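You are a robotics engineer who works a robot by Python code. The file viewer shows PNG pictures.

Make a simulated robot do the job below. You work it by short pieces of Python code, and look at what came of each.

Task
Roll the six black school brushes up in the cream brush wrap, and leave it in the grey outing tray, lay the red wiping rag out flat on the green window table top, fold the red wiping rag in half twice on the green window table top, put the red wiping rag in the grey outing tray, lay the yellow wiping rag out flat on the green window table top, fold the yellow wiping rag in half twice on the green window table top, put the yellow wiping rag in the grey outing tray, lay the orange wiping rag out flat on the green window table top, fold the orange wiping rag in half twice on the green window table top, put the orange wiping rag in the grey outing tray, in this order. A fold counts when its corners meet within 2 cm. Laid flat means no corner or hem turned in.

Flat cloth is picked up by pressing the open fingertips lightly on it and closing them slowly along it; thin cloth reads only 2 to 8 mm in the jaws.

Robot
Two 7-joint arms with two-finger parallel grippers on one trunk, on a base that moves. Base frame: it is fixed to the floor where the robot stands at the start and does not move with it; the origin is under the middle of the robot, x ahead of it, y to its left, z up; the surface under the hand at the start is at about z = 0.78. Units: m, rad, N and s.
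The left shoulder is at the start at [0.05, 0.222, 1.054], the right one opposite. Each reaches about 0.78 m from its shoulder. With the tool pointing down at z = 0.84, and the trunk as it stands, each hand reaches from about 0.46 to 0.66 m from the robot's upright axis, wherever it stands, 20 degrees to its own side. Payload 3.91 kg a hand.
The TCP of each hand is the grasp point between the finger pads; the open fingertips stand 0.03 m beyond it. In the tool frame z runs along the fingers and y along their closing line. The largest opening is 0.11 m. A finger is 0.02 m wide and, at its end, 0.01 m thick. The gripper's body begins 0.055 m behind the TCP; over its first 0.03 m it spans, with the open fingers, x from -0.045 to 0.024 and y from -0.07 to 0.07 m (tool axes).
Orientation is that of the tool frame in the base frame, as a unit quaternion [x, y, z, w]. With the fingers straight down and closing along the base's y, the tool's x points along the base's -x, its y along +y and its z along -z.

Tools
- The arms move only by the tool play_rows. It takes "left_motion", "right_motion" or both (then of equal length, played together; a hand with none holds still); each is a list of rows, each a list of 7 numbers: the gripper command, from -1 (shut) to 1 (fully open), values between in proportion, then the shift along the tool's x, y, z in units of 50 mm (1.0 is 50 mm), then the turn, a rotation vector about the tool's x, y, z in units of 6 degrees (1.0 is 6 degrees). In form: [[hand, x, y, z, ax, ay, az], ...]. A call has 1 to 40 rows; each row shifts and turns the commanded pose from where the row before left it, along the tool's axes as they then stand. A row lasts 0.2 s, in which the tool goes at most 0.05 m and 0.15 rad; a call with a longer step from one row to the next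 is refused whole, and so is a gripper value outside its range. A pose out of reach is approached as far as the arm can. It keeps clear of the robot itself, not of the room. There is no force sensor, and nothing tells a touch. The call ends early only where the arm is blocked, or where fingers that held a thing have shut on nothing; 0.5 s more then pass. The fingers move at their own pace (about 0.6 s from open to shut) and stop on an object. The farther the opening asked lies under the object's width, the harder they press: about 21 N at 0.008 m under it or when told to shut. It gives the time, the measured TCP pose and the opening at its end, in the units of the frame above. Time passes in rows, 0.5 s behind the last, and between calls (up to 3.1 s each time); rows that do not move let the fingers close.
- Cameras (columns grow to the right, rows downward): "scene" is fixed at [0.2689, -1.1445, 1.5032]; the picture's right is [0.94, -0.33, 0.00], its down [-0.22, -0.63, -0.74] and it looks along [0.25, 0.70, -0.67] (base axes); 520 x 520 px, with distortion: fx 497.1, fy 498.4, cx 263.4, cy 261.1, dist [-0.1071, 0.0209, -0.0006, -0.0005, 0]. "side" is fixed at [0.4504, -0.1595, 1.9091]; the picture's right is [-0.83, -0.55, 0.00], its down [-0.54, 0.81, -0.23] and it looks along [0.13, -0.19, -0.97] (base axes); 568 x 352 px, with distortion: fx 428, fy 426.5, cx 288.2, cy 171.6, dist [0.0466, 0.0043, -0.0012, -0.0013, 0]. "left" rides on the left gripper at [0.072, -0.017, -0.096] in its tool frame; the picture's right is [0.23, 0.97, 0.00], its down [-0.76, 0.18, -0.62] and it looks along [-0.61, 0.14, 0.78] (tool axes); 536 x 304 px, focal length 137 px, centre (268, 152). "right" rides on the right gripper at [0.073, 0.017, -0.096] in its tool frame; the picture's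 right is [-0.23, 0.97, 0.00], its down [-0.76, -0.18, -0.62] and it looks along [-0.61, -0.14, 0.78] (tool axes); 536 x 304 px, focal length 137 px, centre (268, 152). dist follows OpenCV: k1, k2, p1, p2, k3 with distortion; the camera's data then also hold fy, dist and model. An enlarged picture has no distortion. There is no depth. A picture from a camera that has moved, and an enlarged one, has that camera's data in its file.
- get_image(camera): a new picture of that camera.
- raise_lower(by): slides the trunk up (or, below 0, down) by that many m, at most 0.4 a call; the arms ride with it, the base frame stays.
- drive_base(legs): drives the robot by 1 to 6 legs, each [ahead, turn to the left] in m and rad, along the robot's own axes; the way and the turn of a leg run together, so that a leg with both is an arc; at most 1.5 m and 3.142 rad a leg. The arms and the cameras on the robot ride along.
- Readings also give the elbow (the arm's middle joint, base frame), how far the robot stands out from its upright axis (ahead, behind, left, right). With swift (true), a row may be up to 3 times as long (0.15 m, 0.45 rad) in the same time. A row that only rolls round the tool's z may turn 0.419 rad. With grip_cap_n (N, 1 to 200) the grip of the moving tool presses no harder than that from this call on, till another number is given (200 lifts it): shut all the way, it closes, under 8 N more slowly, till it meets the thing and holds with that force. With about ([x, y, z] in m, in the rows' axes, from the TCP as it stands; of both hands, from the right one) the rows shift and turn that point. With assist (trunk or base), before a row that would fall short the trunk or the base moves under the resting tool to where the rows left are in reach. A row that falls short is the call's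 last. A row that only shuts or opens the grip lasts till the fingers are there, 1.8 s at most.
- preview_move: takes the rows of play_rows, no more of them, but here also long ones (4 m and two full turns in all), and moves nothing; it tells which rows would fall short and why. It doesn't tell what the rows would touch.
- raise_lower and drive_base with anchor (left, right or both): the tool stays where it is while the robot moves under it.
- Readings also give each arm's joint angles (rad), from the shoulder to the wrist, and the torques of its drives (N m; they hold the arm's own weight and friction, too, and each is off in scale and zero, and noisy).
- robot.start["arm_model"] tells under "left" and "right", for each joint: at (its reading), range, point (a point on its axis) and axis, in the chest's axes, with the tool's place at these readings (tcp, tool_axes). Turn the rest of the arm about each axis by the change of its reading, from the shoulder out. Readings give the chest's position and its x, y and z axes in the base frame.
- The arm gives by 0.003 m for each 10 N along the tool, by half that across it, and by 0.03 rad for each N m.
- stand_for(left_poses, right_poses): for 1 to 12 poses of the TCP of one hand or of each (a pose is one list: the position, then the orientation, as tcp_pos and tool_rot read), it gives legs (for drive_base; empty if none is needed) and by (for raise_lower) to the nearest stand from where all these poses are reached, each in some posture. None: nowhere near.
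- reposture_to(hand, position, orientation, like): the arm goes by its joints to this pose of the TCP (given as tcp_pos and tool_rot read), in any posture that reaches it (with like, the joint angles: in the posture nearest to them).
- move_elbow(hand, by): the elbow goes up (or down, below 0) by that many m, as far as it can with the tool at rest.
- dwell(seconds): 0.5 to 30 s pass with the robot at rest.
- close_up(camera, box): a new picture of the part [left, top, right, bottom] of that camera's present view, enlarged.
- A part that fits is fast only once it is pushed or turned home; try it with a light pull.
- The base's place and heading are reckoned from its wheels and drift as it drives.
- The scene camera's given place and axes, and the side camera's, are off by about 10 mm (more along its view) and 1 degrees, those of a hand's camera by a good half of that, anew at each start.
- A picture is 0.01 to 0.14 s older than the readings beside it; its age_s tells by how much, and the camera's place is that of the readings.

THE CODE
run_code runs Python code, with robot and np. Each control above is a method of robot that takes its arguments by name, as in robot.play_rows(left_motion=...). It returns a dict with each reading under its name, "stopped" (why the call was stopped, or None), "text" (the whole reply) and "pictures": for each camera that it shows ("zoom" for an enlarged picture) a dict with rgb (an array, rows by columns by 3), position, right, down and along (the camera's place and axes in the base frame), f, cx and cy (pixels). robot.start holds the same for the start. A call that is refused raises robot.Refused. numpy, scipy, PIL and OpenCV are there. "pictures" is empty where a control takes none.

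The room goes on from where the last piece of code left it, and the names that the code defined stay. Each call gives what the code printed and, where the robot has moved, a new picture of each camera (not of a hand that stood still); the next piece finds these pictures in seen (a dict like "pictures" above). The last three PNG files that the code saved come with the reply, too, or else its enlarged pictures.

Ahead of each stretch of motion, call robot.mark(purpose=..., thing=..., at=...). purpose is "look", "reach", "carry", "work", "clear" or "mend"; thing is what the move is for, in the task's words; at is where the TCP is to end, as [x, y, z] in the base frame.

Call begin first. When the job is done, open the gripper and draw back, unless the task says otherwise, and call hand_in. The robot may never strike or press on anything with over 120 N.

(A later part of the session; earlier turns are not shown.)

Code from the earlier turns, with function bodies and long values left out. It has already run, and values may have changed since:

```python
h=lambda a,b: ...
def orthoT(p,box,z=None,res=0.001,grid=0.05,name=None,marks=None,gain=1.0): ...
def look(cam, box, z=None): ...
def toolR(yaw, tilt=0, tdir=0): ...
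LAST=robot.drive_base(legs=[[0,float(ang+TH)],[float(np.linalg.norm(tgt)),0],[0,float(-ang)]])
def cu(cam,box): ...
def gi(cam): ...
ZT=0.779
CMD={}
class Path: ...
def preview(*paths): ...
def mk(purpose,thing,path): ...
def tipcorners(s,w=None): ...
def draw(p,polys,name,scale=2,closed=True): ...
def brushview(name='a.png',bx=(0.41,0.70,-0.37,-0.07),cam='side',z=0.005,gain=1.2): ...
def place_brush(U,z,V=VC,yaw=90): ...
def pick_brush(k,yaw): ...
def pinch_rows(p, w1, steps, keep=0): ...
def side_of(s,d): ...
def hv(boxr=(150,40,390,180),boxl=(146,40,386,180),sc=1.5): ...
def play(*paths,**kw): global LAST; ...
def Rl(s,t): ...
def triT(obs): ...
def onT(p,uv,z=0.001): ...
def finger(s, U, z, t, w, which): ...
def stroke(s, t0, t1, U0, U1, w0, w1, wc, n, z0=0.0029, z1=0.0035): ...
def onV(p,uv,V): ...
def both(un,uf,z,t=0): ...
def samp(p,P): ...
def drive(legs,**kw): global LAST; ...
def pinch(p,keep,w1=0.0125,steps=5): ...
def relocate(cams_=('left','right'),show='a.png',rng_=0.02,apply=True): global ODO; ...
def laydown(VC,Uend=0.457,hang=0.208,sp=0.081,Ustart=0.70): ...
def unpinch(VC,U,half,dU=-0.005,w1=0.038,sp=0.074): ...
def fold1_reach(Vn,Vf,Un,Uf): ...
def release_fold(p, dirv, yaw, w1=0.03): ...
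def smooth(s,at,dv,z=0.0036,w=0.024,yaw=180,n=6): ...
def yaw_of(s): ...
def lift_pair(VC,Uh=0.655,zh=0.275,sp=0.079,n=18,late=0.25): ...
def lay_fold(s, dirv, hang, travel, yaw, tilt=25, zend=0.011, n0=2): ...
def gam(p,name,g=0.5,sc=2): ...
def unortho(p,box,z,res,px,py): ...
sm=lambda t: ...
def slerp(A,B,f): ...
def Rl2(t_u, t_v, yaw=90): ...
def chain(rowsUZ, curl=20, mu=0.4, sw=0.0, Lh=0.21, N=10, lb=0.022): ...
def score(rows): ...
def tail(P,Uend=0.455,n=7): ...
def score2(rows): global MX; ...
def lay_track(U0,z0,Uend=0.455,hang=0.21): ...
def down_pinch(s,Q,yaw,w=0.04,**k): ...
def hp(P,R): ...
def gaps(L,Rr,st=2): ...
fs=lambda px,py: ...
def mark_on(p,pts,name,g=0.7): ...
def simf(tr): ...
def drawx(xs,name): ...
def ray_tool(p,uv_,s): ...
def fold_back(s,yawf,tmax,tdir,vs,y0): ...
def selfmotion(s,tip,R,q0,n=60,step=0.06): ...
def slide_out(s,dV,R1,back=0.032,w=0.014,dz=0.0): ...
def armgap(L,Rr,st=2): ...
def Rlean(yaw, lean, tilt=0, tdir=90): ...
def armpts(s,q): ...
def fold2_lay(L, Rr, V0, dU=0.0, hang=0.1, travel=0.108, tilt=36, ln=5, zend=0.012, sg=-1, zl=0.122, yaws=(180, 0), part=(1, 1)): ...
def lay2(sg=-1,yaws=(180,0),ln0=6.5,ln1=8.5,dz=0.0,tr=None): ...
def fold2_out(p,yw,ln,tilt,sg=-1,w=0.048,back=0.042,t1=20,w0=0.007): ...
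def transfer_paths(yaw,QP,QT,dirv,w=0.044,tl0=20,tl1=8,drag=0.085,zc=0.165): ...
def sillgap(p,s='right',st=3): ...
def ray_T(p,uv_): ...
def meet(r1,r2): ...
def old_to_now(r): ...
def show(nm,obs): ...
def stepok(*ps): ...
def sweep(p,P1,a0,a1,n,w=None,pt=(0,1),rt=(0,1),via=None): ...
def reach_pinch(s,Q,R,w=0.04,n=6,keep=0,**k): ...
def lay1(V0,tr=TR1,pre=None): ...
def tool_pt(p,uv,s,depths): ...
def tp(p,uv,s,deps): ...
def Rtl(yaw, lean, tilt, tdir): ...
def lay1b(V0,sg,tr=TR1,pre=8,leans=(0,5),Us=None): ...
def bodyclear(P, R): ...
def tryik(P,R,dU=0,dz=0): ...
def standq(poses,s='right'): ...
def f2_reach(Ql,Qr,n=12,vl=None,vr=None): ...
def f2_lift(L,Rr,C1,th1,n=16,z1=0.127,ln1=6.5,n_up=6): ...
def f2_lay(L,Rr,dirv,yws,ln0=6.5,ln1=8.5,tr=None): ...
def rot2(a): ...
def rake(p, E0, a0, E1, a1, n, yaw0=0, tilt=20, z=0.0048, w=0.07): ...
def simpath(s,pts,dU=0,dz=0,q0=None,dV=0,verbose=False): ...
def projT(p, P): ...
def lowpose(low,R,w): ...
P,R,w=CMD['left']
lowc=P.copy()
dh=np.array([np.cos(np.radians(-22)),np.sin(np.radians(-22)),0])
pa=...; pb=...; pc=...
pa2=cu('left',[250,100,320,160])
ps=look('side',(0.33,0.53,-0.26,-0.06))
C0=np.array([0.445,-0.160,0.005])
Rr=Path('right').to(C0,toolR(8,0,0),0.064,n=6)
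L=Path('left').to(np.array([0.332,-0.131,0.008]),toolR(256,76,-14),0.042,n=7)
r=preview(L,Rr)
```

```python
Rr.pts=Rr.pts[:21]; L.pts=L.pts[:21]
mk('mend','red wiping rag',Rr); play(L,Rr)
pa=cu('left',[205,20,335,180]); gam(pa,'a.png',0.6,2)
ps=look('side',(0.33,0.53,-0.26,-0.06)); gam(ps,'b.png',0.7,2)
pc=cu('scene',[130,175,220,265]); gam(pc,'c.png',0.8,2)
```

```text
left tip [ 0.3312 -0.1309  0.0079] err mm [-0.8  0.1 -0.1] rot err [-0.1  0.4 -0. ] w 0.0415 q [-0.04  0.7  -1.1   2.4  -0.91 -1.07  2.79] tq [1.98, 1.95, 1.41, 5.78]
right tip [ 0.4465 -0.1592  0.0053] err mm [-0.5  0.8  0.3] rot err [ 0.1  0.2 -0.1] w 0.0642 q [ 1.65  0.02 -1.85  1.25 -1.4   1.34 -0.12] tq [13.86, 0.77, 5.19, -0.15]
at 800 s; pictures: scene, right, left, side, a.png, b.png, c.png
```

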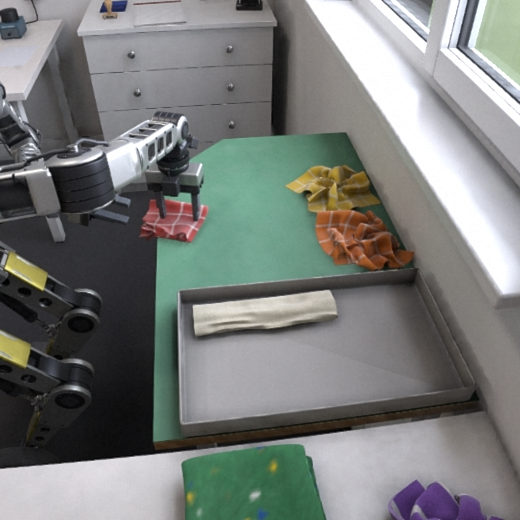

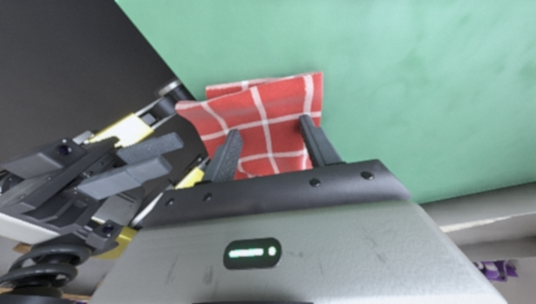

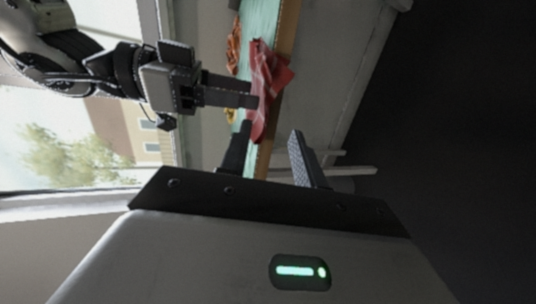

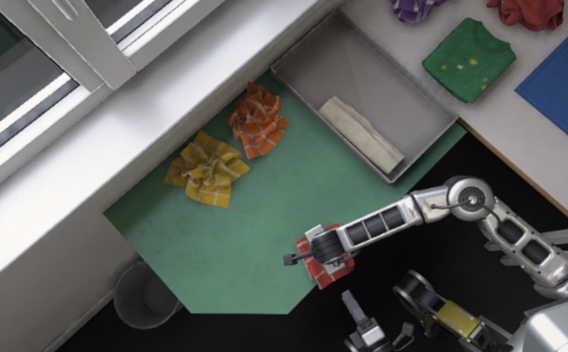

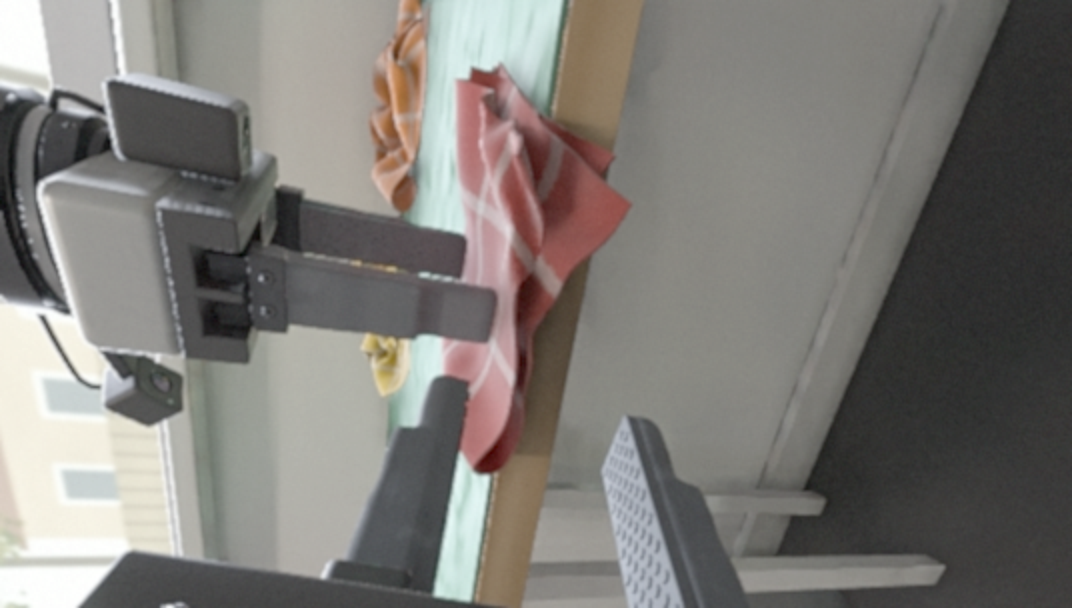

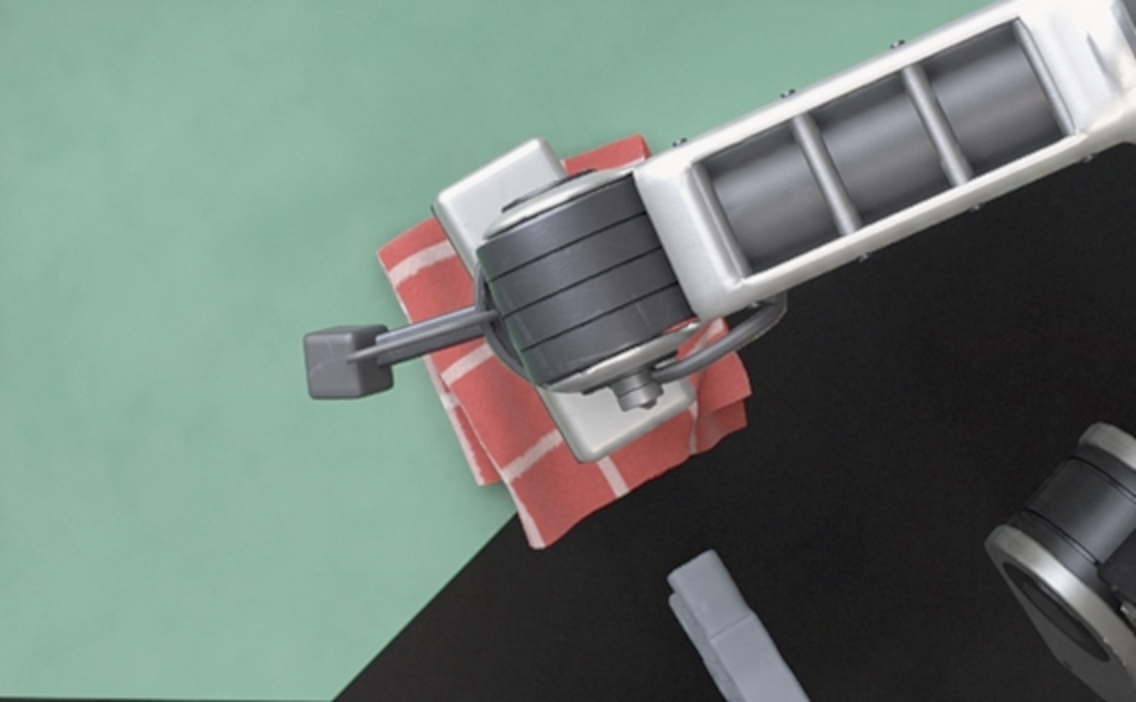

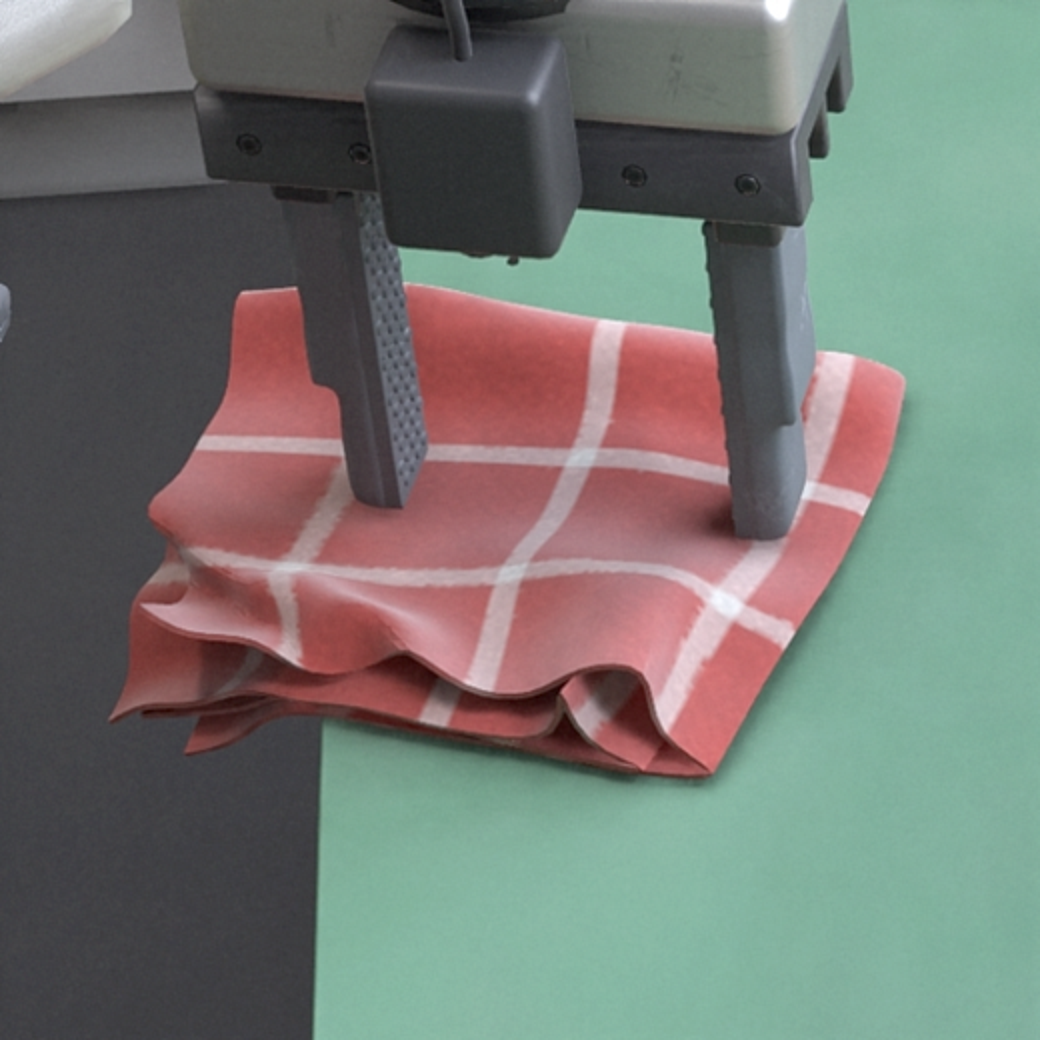

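```python
pa2=cu('left',[240,50,310,150]); gam(pa2,'a.png',0.5,2)
pb=cu('right',[165,65,275,165]); gam(pb,'b.png',0.8,2)
print('c3',triT([(pa,h(522,140)),(pc,h(142,604))]),triT([(ps,h(750,392)),(pc,h(142,604))]))
print('c4',triT([(pa,h(632,205)),(pc,h(108,720))]),triT([(ps,h(747,427)),(pc,h(108,720))]))
print('c2',triT([(pa,h(612,157)),(pc,h(185,753))]))
print('mu',triT([(ps,h(540,548)),(pc,h(238,293))]),triT([(pa,h(485,472)),(pc,h(238,293))]))
print('stripe mid',triT([(ps,h(622,495)),(pc,h(200,443))]))
print('ridge',triT([(ps,h(675,467)),(pc,h(150,512))]))
print('ml',onT(ps,h(480,485),0.004))
print('O',onT(ps,h(377,252),0.005),'lip',onT(ps,h(640,135),0.002))
```

```text
c3 (array([ 0.3663, -0.1998,  0.0165]), array([0.0022, 0.0022])) (array([ 0.3662, -0.1974,  0.0174]), array([0.0006, 0.0006]))
c4 (array([ 0.3544, -0.1906, -0.0168]), array([0.0006, 0.0006])) (array([ 0.354 , -0.1905, -0.0161]), array([0.0006, 0.0006]))
c2 (array([ 0.37  , -0.2038, -0.0147]), array([0.0001, 0.0001]))
mu (array([ 0.3804, -0.0932,  0.0113]), array([0.0004, 0.0004])) (array([ 0.3799, -0.0934,  0.0088]), array([0.0021, 0.0021]))
stripe mid (array([ 0.3723, -0.1321,  0.0041]), array([0.0005, 0.0005]))
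ridge (array([ 0.3647, -0.1554,  0.0061]), array([0.0002, 0.0002]))
ml [ 0.4146 -0.0932  0.004 ]
O [ 0.511  -0.1279  0.005 ] lip [ 0.4697 -0.2416  0.002 ]
at 800 s; pictures: a.png, b.png
```

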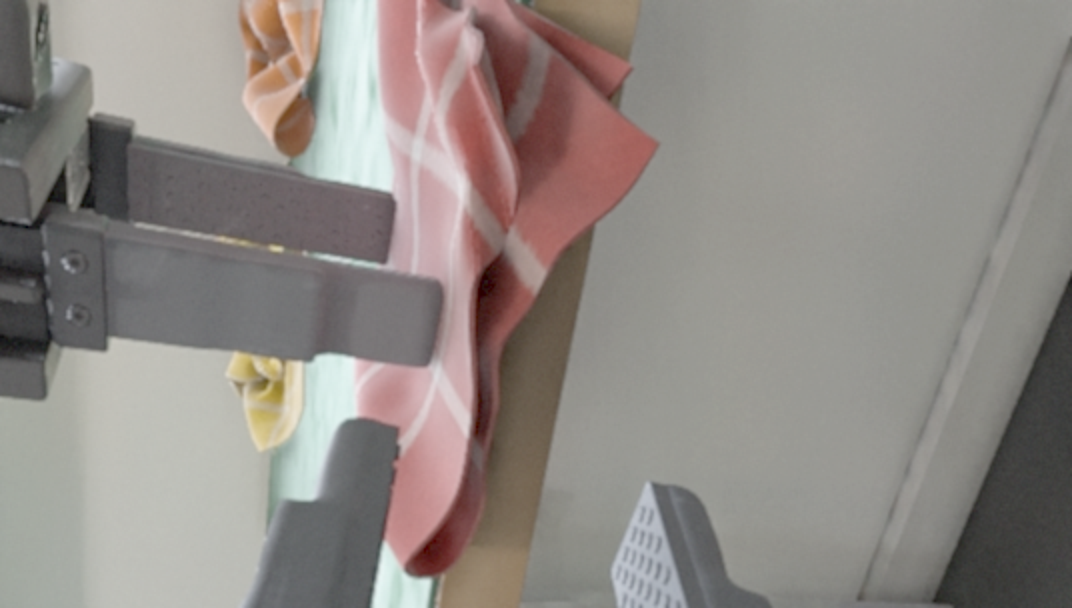

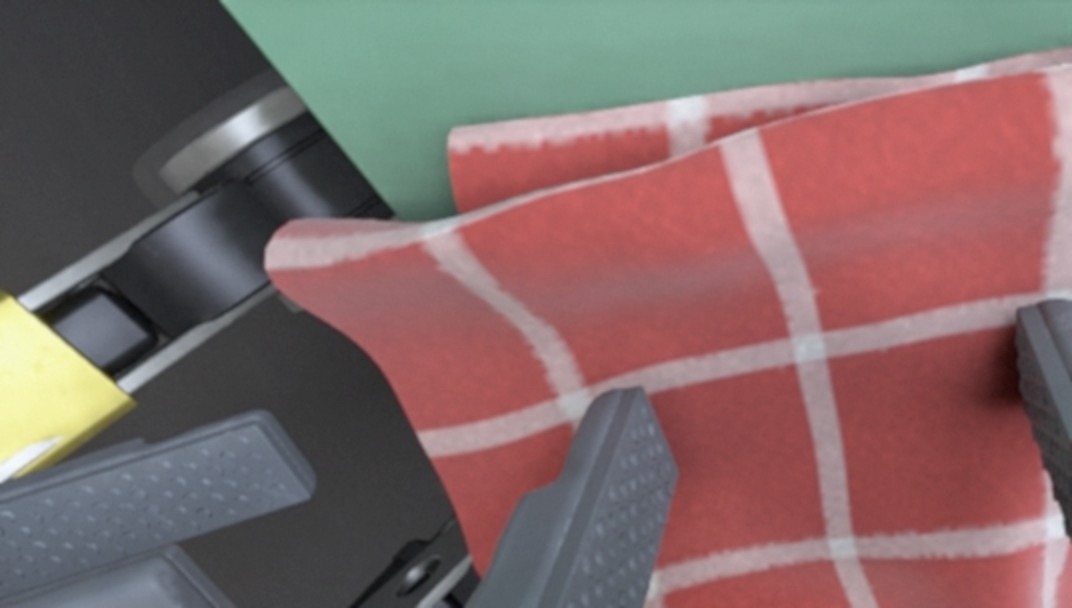

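```python
def plan_open():
    Rg=toolR(256,76,-14)
    G=np.array([0.3815,-0.1515,0.002])
    L=Path('left').to(G,Rg,0.042,n=6)
    for w_ in (0.032,0.022,0.012): L.add(G,Rg,w_)
    L.add(G,Rg,0.0).wait(1)
    return L,G,Rg
L,G,Rg=plan_open()
n0=len(L.pts)
sweep(L,np.array([0.36,-0.135,0.15]),(256,76,-14),(256,12,-14),12,w=0.0,via=np.array([0.405,-0.155,0.08]))
n1=len(L.pts)
sweep(L,np.array([0.315,-0.12,0.185]),(256,12,-14),(90,5,0),16,w=0.0)
r=preview(L); print(r['text'][:600])
q=simpath('left',L.pts,0,0,verbose=True)
```

```text
39 rows: every row is in reach
every row is in reach
at 800 s; pictures: scene, side
```

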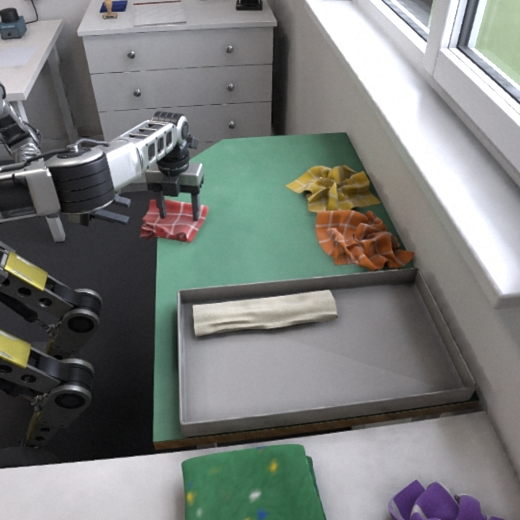

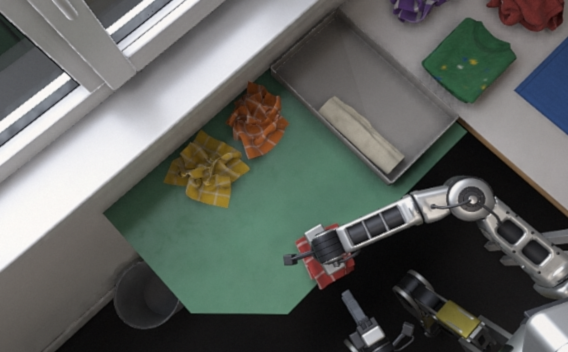

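```python
print(q)
n2=len(L.pts)
sweep(L,np.array([0.535,-0.12,0.09]),(90,5,0),(90,5,0),12,w=0.0)
for U,z,t in [(0.52,0.10,8),(0.50,0.105,14),(0.475,0.103,21),(0.452,0.095,28),(0.432,0.082,35),(0.416,0.066,42),(0.404,0.048,49),(0.397,0.032,56),(0.394,0.02,62)]:
    L.add(np.array([U,-0.12,z]),toolR(90,t,0),0.0)
def simq(s,pts,st=3,q0=None):
    q=np.array(LAST[s]['joints']) if False else q0
    out=[]
    for i in range(0,len(pts),st):
        print(i,np.round(pts[i][0],3),end=' ')
    print()
print(type(LAST), list(LAST.keys())[:30])
```

```text
([], array([[-0.0429,  0.6956, -1.0959,  2.3986, -0.9252, -1.0627,  2.7996],
       [-0.0267,  0.6826, -1.0914,  2.385 , -0.9072, -1.0599,  2.792 ],
       [-0.0015,  0.6624, -1.0846,  2.3632, -0.8797, -1.0554,  2.7805],
       [ 0.0283,  0.6383, -1.0771,  2.3353, -0.8486, -1.0496,  2.768 ],
       [ 0.0575,  0.6147, -1.0703,  2.306 , -0.82  , -1.0433,  2.7572],
       [ 0.0809,  0.5955, -1.0652,  2.2806, -0.7982, -1.0375,  2.7495],
       [ 0.0957,  0.5835, -1.0622,  2.2639, -0.7851, -1.0336,  2.7451],
       [ 0.0957,  0.5835, -1.0622,  2.2639, -0.7851, -1.0336,  2.7451],
       [ 0.0957,  0.5835, -1.0622,  2.2639, -0.7851, -1.0336,  2.7451],
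       [ 0.0957,  0.5835, -1.0622,  2.2639, -0.7851, -1.0336,  2.7451],
       [ 0.0957,  0.5835, -1.0622,  2.2639, -0.7851, -1.0336,  2.7451],
       [ 0.0957,  0.5835, -1.0622,  2.2639, -0.7851, -1.0336,  2.7451],
       [ 0.1131,  0.5796, -1.0581,  2.2835, -0.7269, -1.0638,  2.7043],
       [ 0.1655,  0.5613, -1.0396,  2.3343, -0.564 , -1.1628,  2.5973],
       [ 0.2478,  0.5182, -0.9986,  2.3876, -0.3513, -1.3272,  2.4763],
       [ 0.3418,  0.4537, -0.9385,  2.419 , -0.1539, -1.5174,  2.3848],
       [ 0.4416,  0.3735, -0.8647,  2.4244,  0.0235, -1.719 ,  2.3218],
       [ 0.542 ,  0.286 , -0.7854,  2.4041,  0.1783, -1.9181,  2.284 ],
       [ 0.8714,  0.4116, -0.919 ,  2.3617,  0.5732, -1.9671,  2.5867],
       [ 1.1009,  0.4646, -0.9955,  2.3033,  0.8843, -1.951 ,  2.7403],
       [ 1.2211,  0.465 , -1.0027,  2.232 ,  1.0984, -1.9671,  2.7846],
       [ 1.326 ,  0.4685, -1.03  ,  2.1525,  1.2834, -1.964 ,  2.8081],
       [ 1.3854,  0.4665, -1.0483,  2.0949,  1.3964, -1.9671,  2.8127],
       [ 1.4059,  0.4667, -1.0562,  2.0763,  1.4343, -1.9671,  2.8141],
       [ 1.409 ,  0.467 , -1.0581,  2.0762,  1.4383, -1.9671,  2.7774],
       [ 1.4173,  0.4682, -1.062 ,  2.0763,  1.4501, -1.9671,  2.6674],
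       [ 1.43  ,  0.4699, -1.0681,  2.0758,  1.4688, -1.9671,  2.4836],
       [ 1.4461,  0.4723, -1.0756,  2.0757,  1.4912, -1.9671,  2.2708],
       [ 1.4628,  0.4755, -1.0819,  2.0775,  1.5161, -1.9671,  2.0601],
       [ 1.48  ,  0.4791, -1.0875,  2.0804,  1.5427, -1.9671,  1.8502],
       [ 1.4975,  0.4831, -1.0923,  2.084 ,  1.5703, -1.9671,  1.6406],
       [ 1.5148,  0.4871, -1.0964,  2.0878,  1.5982, -1.9671,  1.431 ],
       [ 1.5315,  0.4911, -1.0998,  2.0914,  1.6258, -1.9671,  1.2209],
       [ 1.5473,  0.495 , -1.1025,  2.0946,  1.6526, -1.9671,  1.01  ],
       [ 1.5618,  0.4984, -1.1048,  2.0969,  1.678 , -1.9671,  0.7979],
       [ 1.5746,  0.5014, -1.1068,  2.098 ,  1.7013, -1.9671,  0.5843],
       [ 1.5854,  0.5038, -1.1087,  2.0977,  1.7219, -1.9671,  0.3689],
       [ 1.5928,  0.5056, -1.1092,  2.0974,  1.7382, -1.9671,  0.1824],
       [ 1.5983,  0.5068, -1.1104,  2.0968,  1.7486, -1.9671,  0.0695],
       [ 1.6003,  0.5073, -1.1109,  2.0966,  1.7521, -1.9671,  0.0317]]))
<class 'dict'> ['stopped', 'text', 'time_s', 'left_tcp_pos', 'left_tool_rot', 'left_grip_width', 'left_joint angles', 'left_joint torques', 'left_elbow', 'right_tcp_pos', 'right_tool_rot', 'right_grip_width', 'right_joint angles', 'right_joint torques', 'right_elbow', "left joints allow a turn about the tool's z of", "right joints allow a turn about the tool's z of", 'trunk travel left (down, up)', 'robot x, y, heading', 'stands out', 'chest position', 'chest axes', 'pictures']
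at 800 s; pictures: none, as the robot has not moved
```

```python
bad,Q=simpath('left',L.pts,0,0)
print(bad)
for i in range(n2,len(L.pts),2): print(i,np.round(L.pts[i][0],3),np.round(Q[i],2))
print(np.round(Q[-1],2))
print(LAST['left_elbow'],LAST['right_elbow'])
```

```text
[]
40 [ 0.319 -0.12   0.183] [ 1.6   0.51 -1.12  2.09  1.74 -1.97  0.02]
42 [ 0.349 -0.12   0.17 ] [ 1.56  0.51 -1.15  2.    1.65 -1.95 -0.09]
44 [ 0.398 -0.12   0.149] [ 1.53  0.49 -1.2   1.84  1.54 -1.9  -0.26]
46 [ 0.452 -0.12   0.126] [ 1.51  0.44 -1.25  1.62  1.44 -1.83 -0.44]
48 [ 0.501 -0.12   0.105] [ 1.5   0.36 -1.28  1.39  1.38 -1.77 -0.6 ]
50 [ 0.531 -0.12   0.092] [ 1.5   0.3  -1.3   1.22  1.35 -1.72 -0.7 ]
52 [ 0.52 -0.12  0.1 ] [ 1.5   0.35 -1.3   1.35  1.33 -1.71 -0.63]
54 [ 0.475 -0.12   0.103] [ 1.47  0.51 -1.32  1.81  1.18 -1.66 -0.35]
56 [ 0.432 -0.12   0.082] [ 1.4   0.59 -1.43  2.17  0.86 -1.65 -0.08]
58 [ 0.404 -0.12   0.048] [ 1.29  0.6  -1.65  2.36  0.39 -1.71  0.12]
60 [ 0.394 -0.12   0.02 ] [ 1.19  0.56 -1.89  2.35 -0.07 -1.77  0.25]
[ 1.19  0.56 -1.89  2.35 -0.07 -1.77  0.25]
[0.058, 0.177, 0.812] [0.23, -0.48, 1.068]
at 800 s; pictures: none, as the robot has not moved
```

```python
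Rg=toolR(256,76,-14); G=np.array([0.382,-0.1515,0.003])
L=Path('left').to(G,Rg,0.042,n=6)
mk('mend','red wiping rag',L); play(L)
pa=cu('left',[225,70,315,170]); gam(pa,'a.png',0.5,2)
ps=look('side',(0.33,0.45,-0.22,-0.08)); gam(ps,'b.png',0.7,2)
pc=cu('scene',[125,185,185,245]); gam(pc,'c.png',0.8,2)
```

```text
left tip [ 0.3815 -0.1513  0.0019] err mm [-0.5  0.2 -1.1] rot err [-0.1  0.6 -0. ] w 0.0415 q [ 0.08  0.58 -1.04  2.27 -0.77 -1.03  2.72] tq [4.05, 0.77, 2.28, 5.86]
at 801 s; pictures: scene, left, side, a.png, b.png, c.png
```

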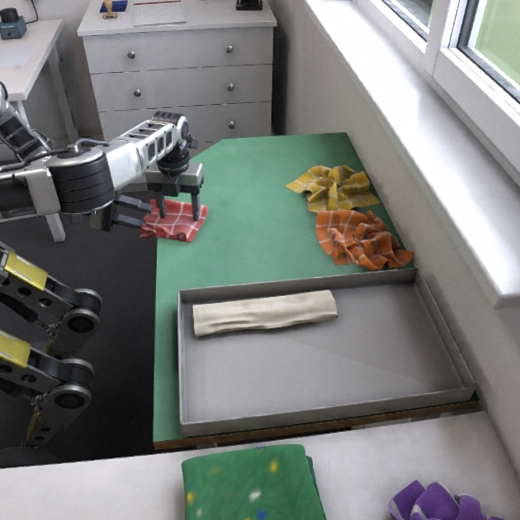

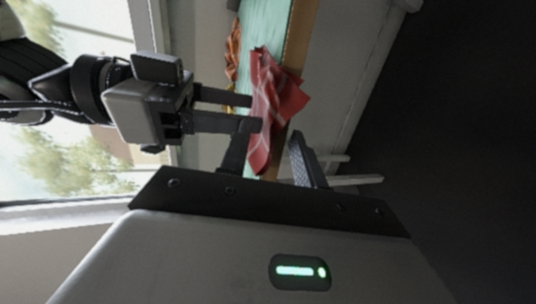

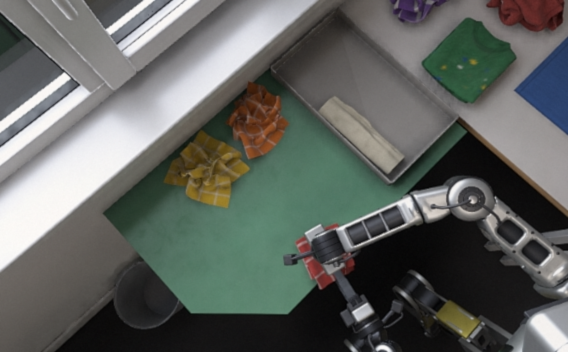

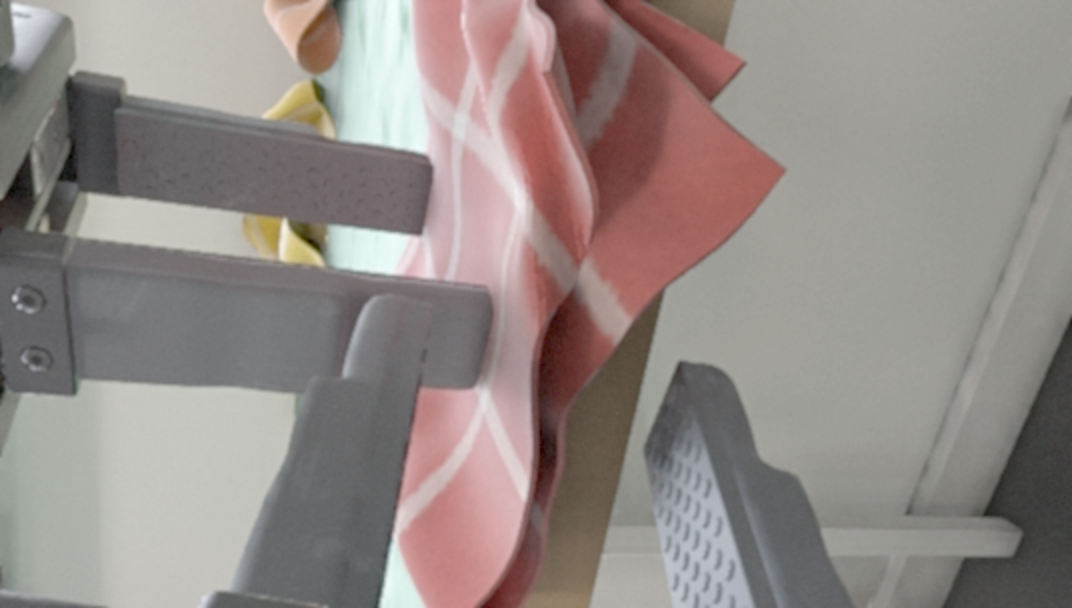

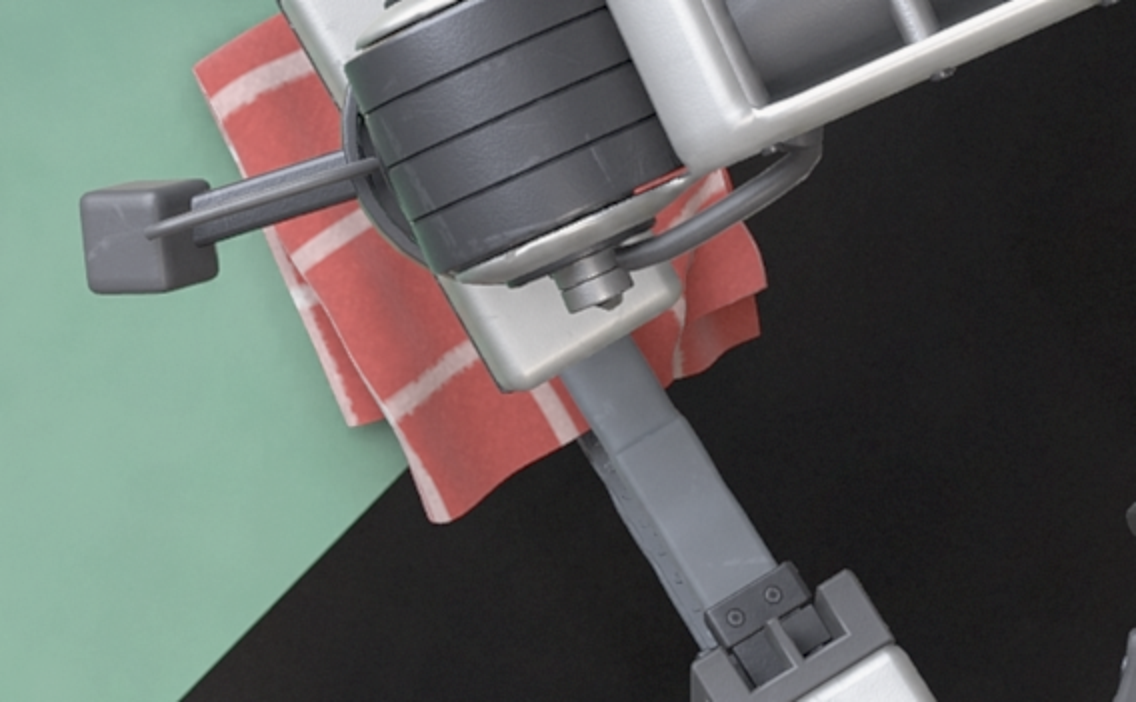

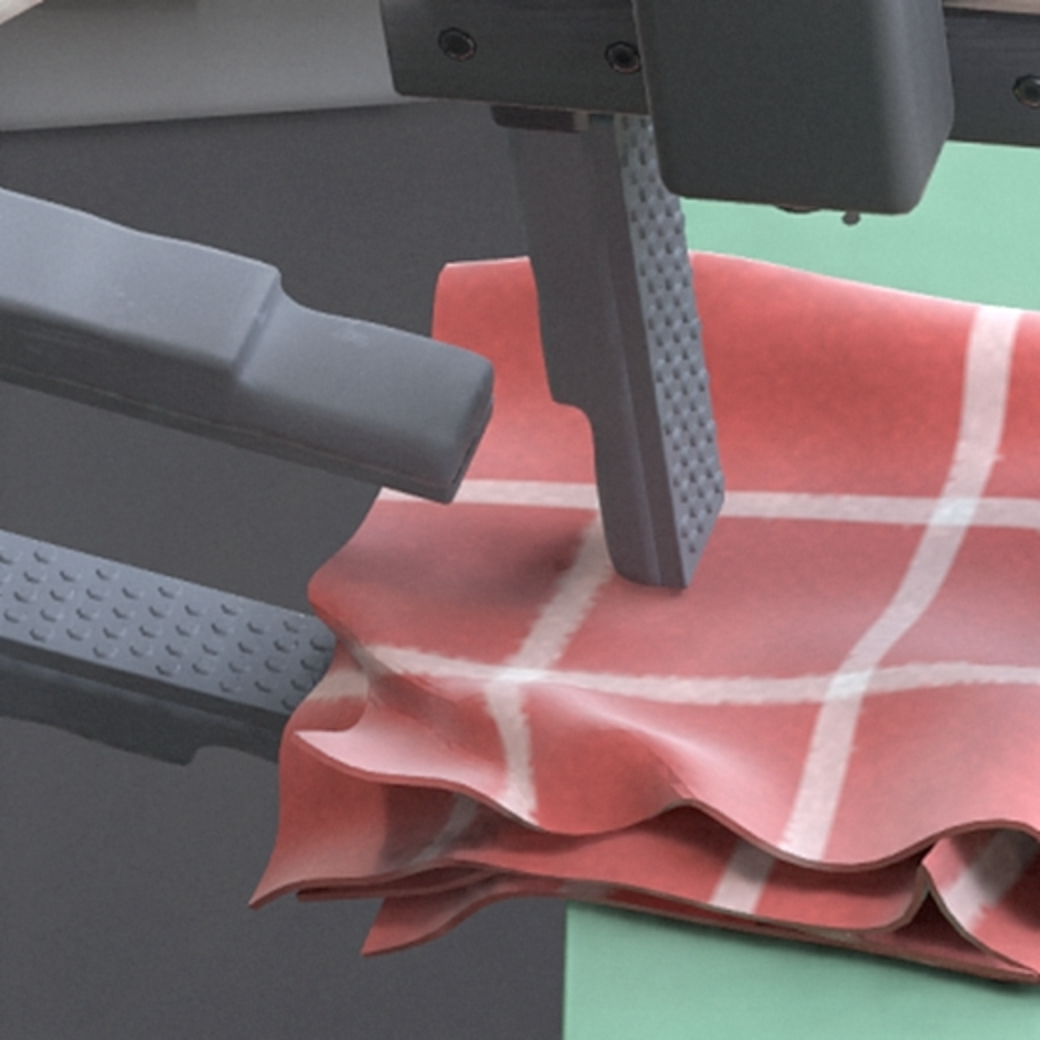

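```python
G=np.array([0.382,-0.1515,0.004])
L=Path('left')
for w_ in (0.032,0.022,0.012): L.add(G,Rg,w_)
L.add(G,Rg,0.0).wait(3)
Rr=Path('right').wait(4).to(np.array([0.45,-0.33,0.07]),toolR(100,20,60),0.04,n=12,via=[np.array([0.45,-0.18,0.06])])
sweep(L,np.array([0.405,-0.155,0.075]),(256,76,-14),(256,42,-14),9,w=0.0)
print(len(L.pts),len(Rr.pts))
r=preview(L,Rr); print(armgap(L,Rr,2))
```

```text
17 17
16 rows: every row is in reach
(0, 68, (0.09)) (2, 68, (0.09)) (4, 68, (0.09)) (6, 71, (0.09)) (8, 77, (0.09)) (10, 74, (0.12)) (12, 71, (0.15)) (14, 73, (0.17)) (16, 68, (0.18))
[ 0.57  0.25 -0.76  2.32  0.21 -1.91  2.26] [ 1.74  0.82 -1.77  1.86 -1.48  1.12 -0.7 ]
(array([ 0.5733,  0.2503, -0.7618,  2.3184,  0.2103, -1.911 ,  2.2571]), array([ 1.7429,  0.8168, -1.7734,  1.8643, -1.478 ,  1.1152, -0.7037]))
at 801 s; pictures: scene, side
```

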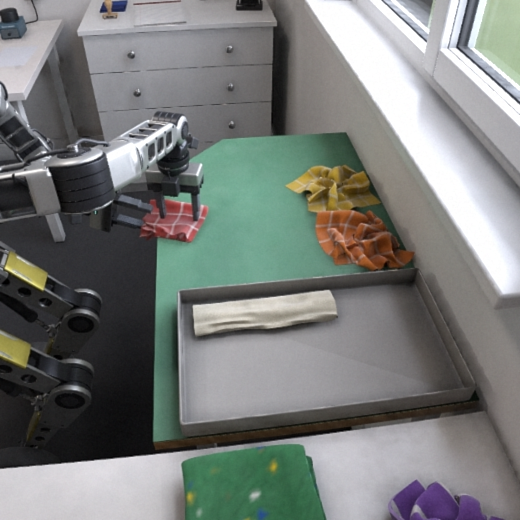

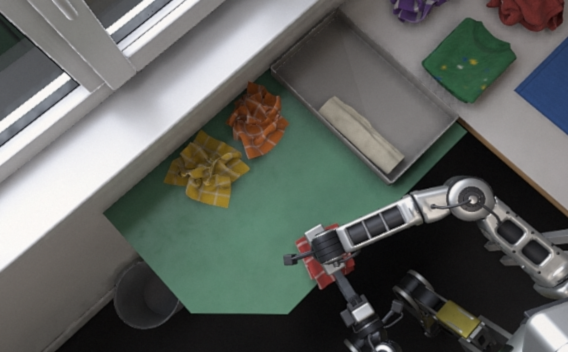

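```python
for yw in (90,-90):
    Rr=Path('right')
    sweep(Rr,np.array([0.45,-0.22,0.07]),(76,0,0),(76 if yw>0 else 40,5,10),6,w=0.05)
    sweep(Rr,np.array([0.335,-0.30,0.03]),(76 if yw>0 else 40,5,10),(yw+15,60,15),16,w=0.04)
    i1=len(Rr.pts)-1
    sweep(Rr,np.array([0.39,-0.13,0.003]),(yw+15,60,15),(yw+2,66,2),10,w=0.04)
    i2=len(Rr.pts)-1
    sweep(Rr,np.array([0.45,-0.40,0.19]),(yw+2,66,2),(yw,20,0),14,w=0.0)
    bad,Q=simpath('right',Rr.pts,0,0)
    print(yw,bad,np.round(Q[i1],2),np.round(Q[i2],2),np.round(Q[-1],2))
    T=Path('right'); T.pts=[(np.array([0.62,-0.40,0.19]),toolR(yw,20,0),0.0)]
    sweep(T,np.array([0.85,-0.59,0.135]),(yw,20,0),(yw,35,0),10,w=0.0)
    i3=len(T.pts)-1
    sweep(T,np.array([0.77,-0.59,0.015]),(yw,35,0),(yw,42,0),10,w=0.0)
    bad,Q=simpath('right',T.pts,0.17,0,q0=Q[-1])
    print('  tray',bad,np.round(Q[i3],2),np.round(Q[-1],2))
```

```text
90 [17, 18, 19, 20, 21, 22, 23, 24, 25] [ 1.88 -0.   -2.53  2.47 -2.82  1.66  1.06] [ 1.69 -0.36 -2.29  1.88 -2.53  1.69  0.95] [ 2.35  0.79 -2.11  1.94 -1.36  1.26 -0.53]
  tray [0, 1, 2, 3, 4, 5, 6, 7, 8, 9, 10, 11, 12, 13, 14, 15, 16, 17, 18, 19, 20] [ 1.51  0.26 -1.77  0.12 -1.19  0.71 -1.74] [ 1.34  0.28 -1.65  0.12 -1.22  0.55 -1.83]
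-90 [17, 18, 19, 20, 21, 22, 23, 24, 25, 26, 27, 28, 29, 30, 31, 32, 33, 34, 35, 36, 37] [ 1.12  0.77 -1.53  2.47 -2.82  1.5   2.96] [ 1.16  0.06 -1.52  1.9  -2.82  1.79  2.96] [ 1.39  0.74 -0.9   1.94 -1.85  1.97  2.59]
  tray [0, 1, 2, 3, 4, 5, 6, 7, 8, 9, 10, 11, 12, 13, 14, 15, 16, 17, 18, 19, 20] [ 1.46  0.24 -1.61  0.07 -1.27  0.83  1.36] [ 1.29  0.25 -1.52  0.07 -1.27  0.63  1.26]
at 801 s; pictures: none, as the robot has not moved
```

```python
for yw in (90,-90):
    Rr=Path('right')
    sweep(Rr,np.array([0.45,-0.22,0.07]),(76,0,0),(76 if yw>0 else 40,5,10),6,w=0.05)
    sweep(Rr,np.array([0.34,-0.31,0.05]),(76 if yw>0 else 40,5,10),(yw+15,38,15),16,w=0.04)
    i1=len(Rr.pts)-1
    sweep(Rr,np.array([0.35,-0.14,0.01]),(yw+15,38,15),(yw+8,62,8),10,w=0.04)
    sweep(Rr,np.array([0.39,-0.135,0.003]),(yw+8,62,8),(yw+8,62,8),3,w=0.04)
    i2=len(Rr.pts)-1
    sweep(Rr,np.array([0.45,-0.40,0.19]),(yw+8,62,8),(yw,20,0),14,w=0.0)
    bad,Q=simpath('right',Rr.pts,0,0)
    print(yw,bad,np.round(Q[i1],2),np.round(Q[i2],2),np.round(Q[-1],2))
    T=Path('right'); T.pts=[(np.array([0.62,-0.40,0.19]),toolR(yw,20,0),0.0)]
    sweep(T,np.array([0.85,-0.59,0.135]),(yw,20,0),(yw,35,0),10,w=0.0)
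    i3=len(T.pts)-1
    sweep(T,np.array([0.77,-0.59,0.015]),(yw,35,0),(yw,42,0),10,w=0.0)
    bad,Q=simpath('right',T.pts,-0.17,0,q0=Q[-1])
    print('  tray',bad,np.round(Q[i3],2),np.round(Q[-1],2))
```

```text
90 [19, 20, 21, 22, 23, 24, 25, 26] [ 1.85  0.66 -2.08  2.47 -2.37  1.26  0.2 ] [ 1.5  -0.1  -2.12  1.97 -2.8   1.71  0.63] [ 2.04  0.86 -1.72  1.94 -1.52  1.49 -0.5 ]
  tray [] [ 1.72  0.74 -1.72  0.89 -1.56  1.   -1.39] [ 1.56  1.08 -1.86  1.49 -2.03  0.63 -0.86]
-90 [19, 20, 21, 22, 23, 24, 25, 26, 27, 28, 29, 30, 31, 32, 33, 34, 35, 36, 37, 38, 39, 40] [ 1.21  0.75 -1.45  2.47 -2.47  1.6   2.96] [ 1.14  0.14 -1.52  1.98 -2.82  1.7   2.96] [ 1.39  0.74 -0.9   1.94 -1.85  1.97  2.59]
  tray [] [ 1.38  0.67 -0.92  0.89 -2.1   1.26  1.68] [ 0.9   1.02 -0.91  1.49 -2.21  0.93  2.03]
at 801 s; pictures: none, as the robot has not moved
```

```python
G=np.array([0.382,-0.1515,0.004])
L=Path('left')
for w_ in (0.032,0.022,0.012): L.add(G,Rg,w_)
L.add(G,Rg,0.0).wait(5)
Rr=Path('right').wait(4).to(np.array([0.385,-0.345,0.06]),toolR(100,22,25),0.04,n=14,via=[np.array([0.455,-0.18,0.06]),np.array([0.45,-0.30,0.07])])
sweep(L,np.array([0.405,-0.155,0.075]),(256,76,-14),(256,42,-14),9,w=0.0)
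print(len(L.pts),len(Rr.pts))
r=preview(L,Rr); print(armgap(L,Rr,2))
```

```text
19 19
18 rows: every row is in reach
(0, 68, (0.09)) (2, 68, (0.09)) (4, 68, (0.09)) (6, 69, (0.09)) (8, 77, (0.09)) (10, 82, (0.09)) (12, 77, (0.12)) (14, 62, (0.14)) (16, 29, (0.17)) (18, 42, (0.18))
[ 0.57  0.25 -0.76  2.32  0.21 -1.91  2.26] [ 1.88  0.89 -1.95  2.27 -1.84  1.13 -0.29]
(array([ 0.5733,  0.2503, -0.7618,  2.3184,  0.2103, -1.911 ,  2.2571]), array([ 1.8807,  0.8941, -1.9465,  2.2749, -1.8407,  1.1279, -0.2857]))
at 801 s; pictures: scene, side
```

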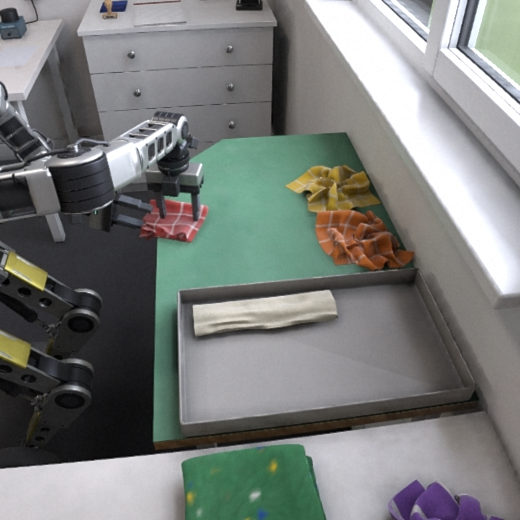

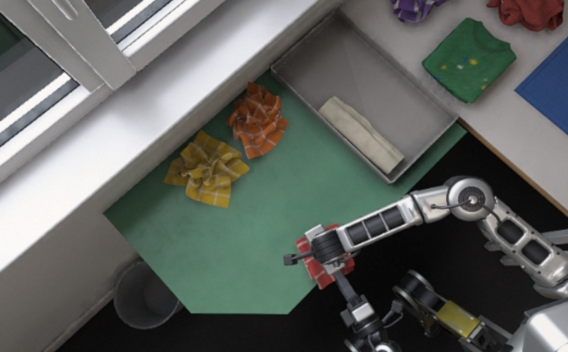

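```python
Rr=Path('right').wait(4).to(np.array([0.355,-0.40,0.055]),toolR(90,15,20),0.04,n=14,via=[np.array([0.455,-0.18,0.07]),np.array([0.45,-0.35,0.08])])
r=preview(L,Rr); print(armgap(L,Rr,2))
```

```text
18 rows: every row is in reach
(0, 68, (0.09)) (2, 68, (0.09)) (4, 68, (0.09)) (6, 74, (0.09)) (8, 86, (0.09)) (10, 101, (0.09)) (12, 101, (0.12)) (14, 82, (0.14)) (16, 71, (0.17)) (18, 87, (0.18))
[ 0.57  0.25 -0.76  2.32  0.21 -1.91  2.26] [ 1.89  1.07 -1.95  2.33 -1.74  1.24 -0.28]
(array([ 0.5733,  0.2503, -0.7618,  2.3184,  0.2103, -1.911 ,  2.2571]), array([ 1.8944,  1.0662, -1.9495,  2.3267, -1.7354,  1.2379, -0.2785]))
at 801 s; pictures: scene, side
```

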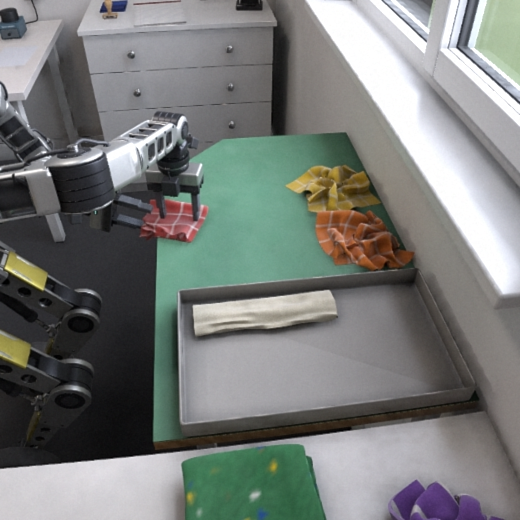

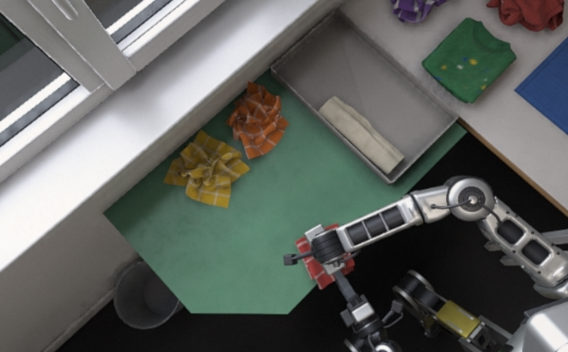

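```python
mk('mend','red wiping rag',L); play(L,Rr)
pa=gi('left'); gam(pa,'a.png',0.6,2)
ps=look('side',(0.33,0.53,-0.26,-0.06)); gam(ps,'b.png',0.7,2)
pc=cu('scene',[115,150,225,260]); gam(pc,'c.png',0.8,2)
```

```text
left tip [ 0.4041 -0.155   0.0743] err mm [-0.9 -0.  -0.7] rot err [-0.2  0.2  0.1] w 0.0034 q [ 0.58  0.26 -0.77  2.32  0.22 -1.91  2.27] tq [7.46, -0.95, 3.09, 2.91]
right tip [ 0.3552 -0.3995  0.0547] err mm [ 0.2  0.5 -0.3] rot err [ 0.1  0.  -0.1] w 0.0397 q [ 1.91  1.06 -1.96  2.33 -1.73  1.23 -0.28] tq [8.18, -0.81, 5.64, 0.46]
at 810 s; pictures: scene, right, left, side, a.png, b.png, c.png
```

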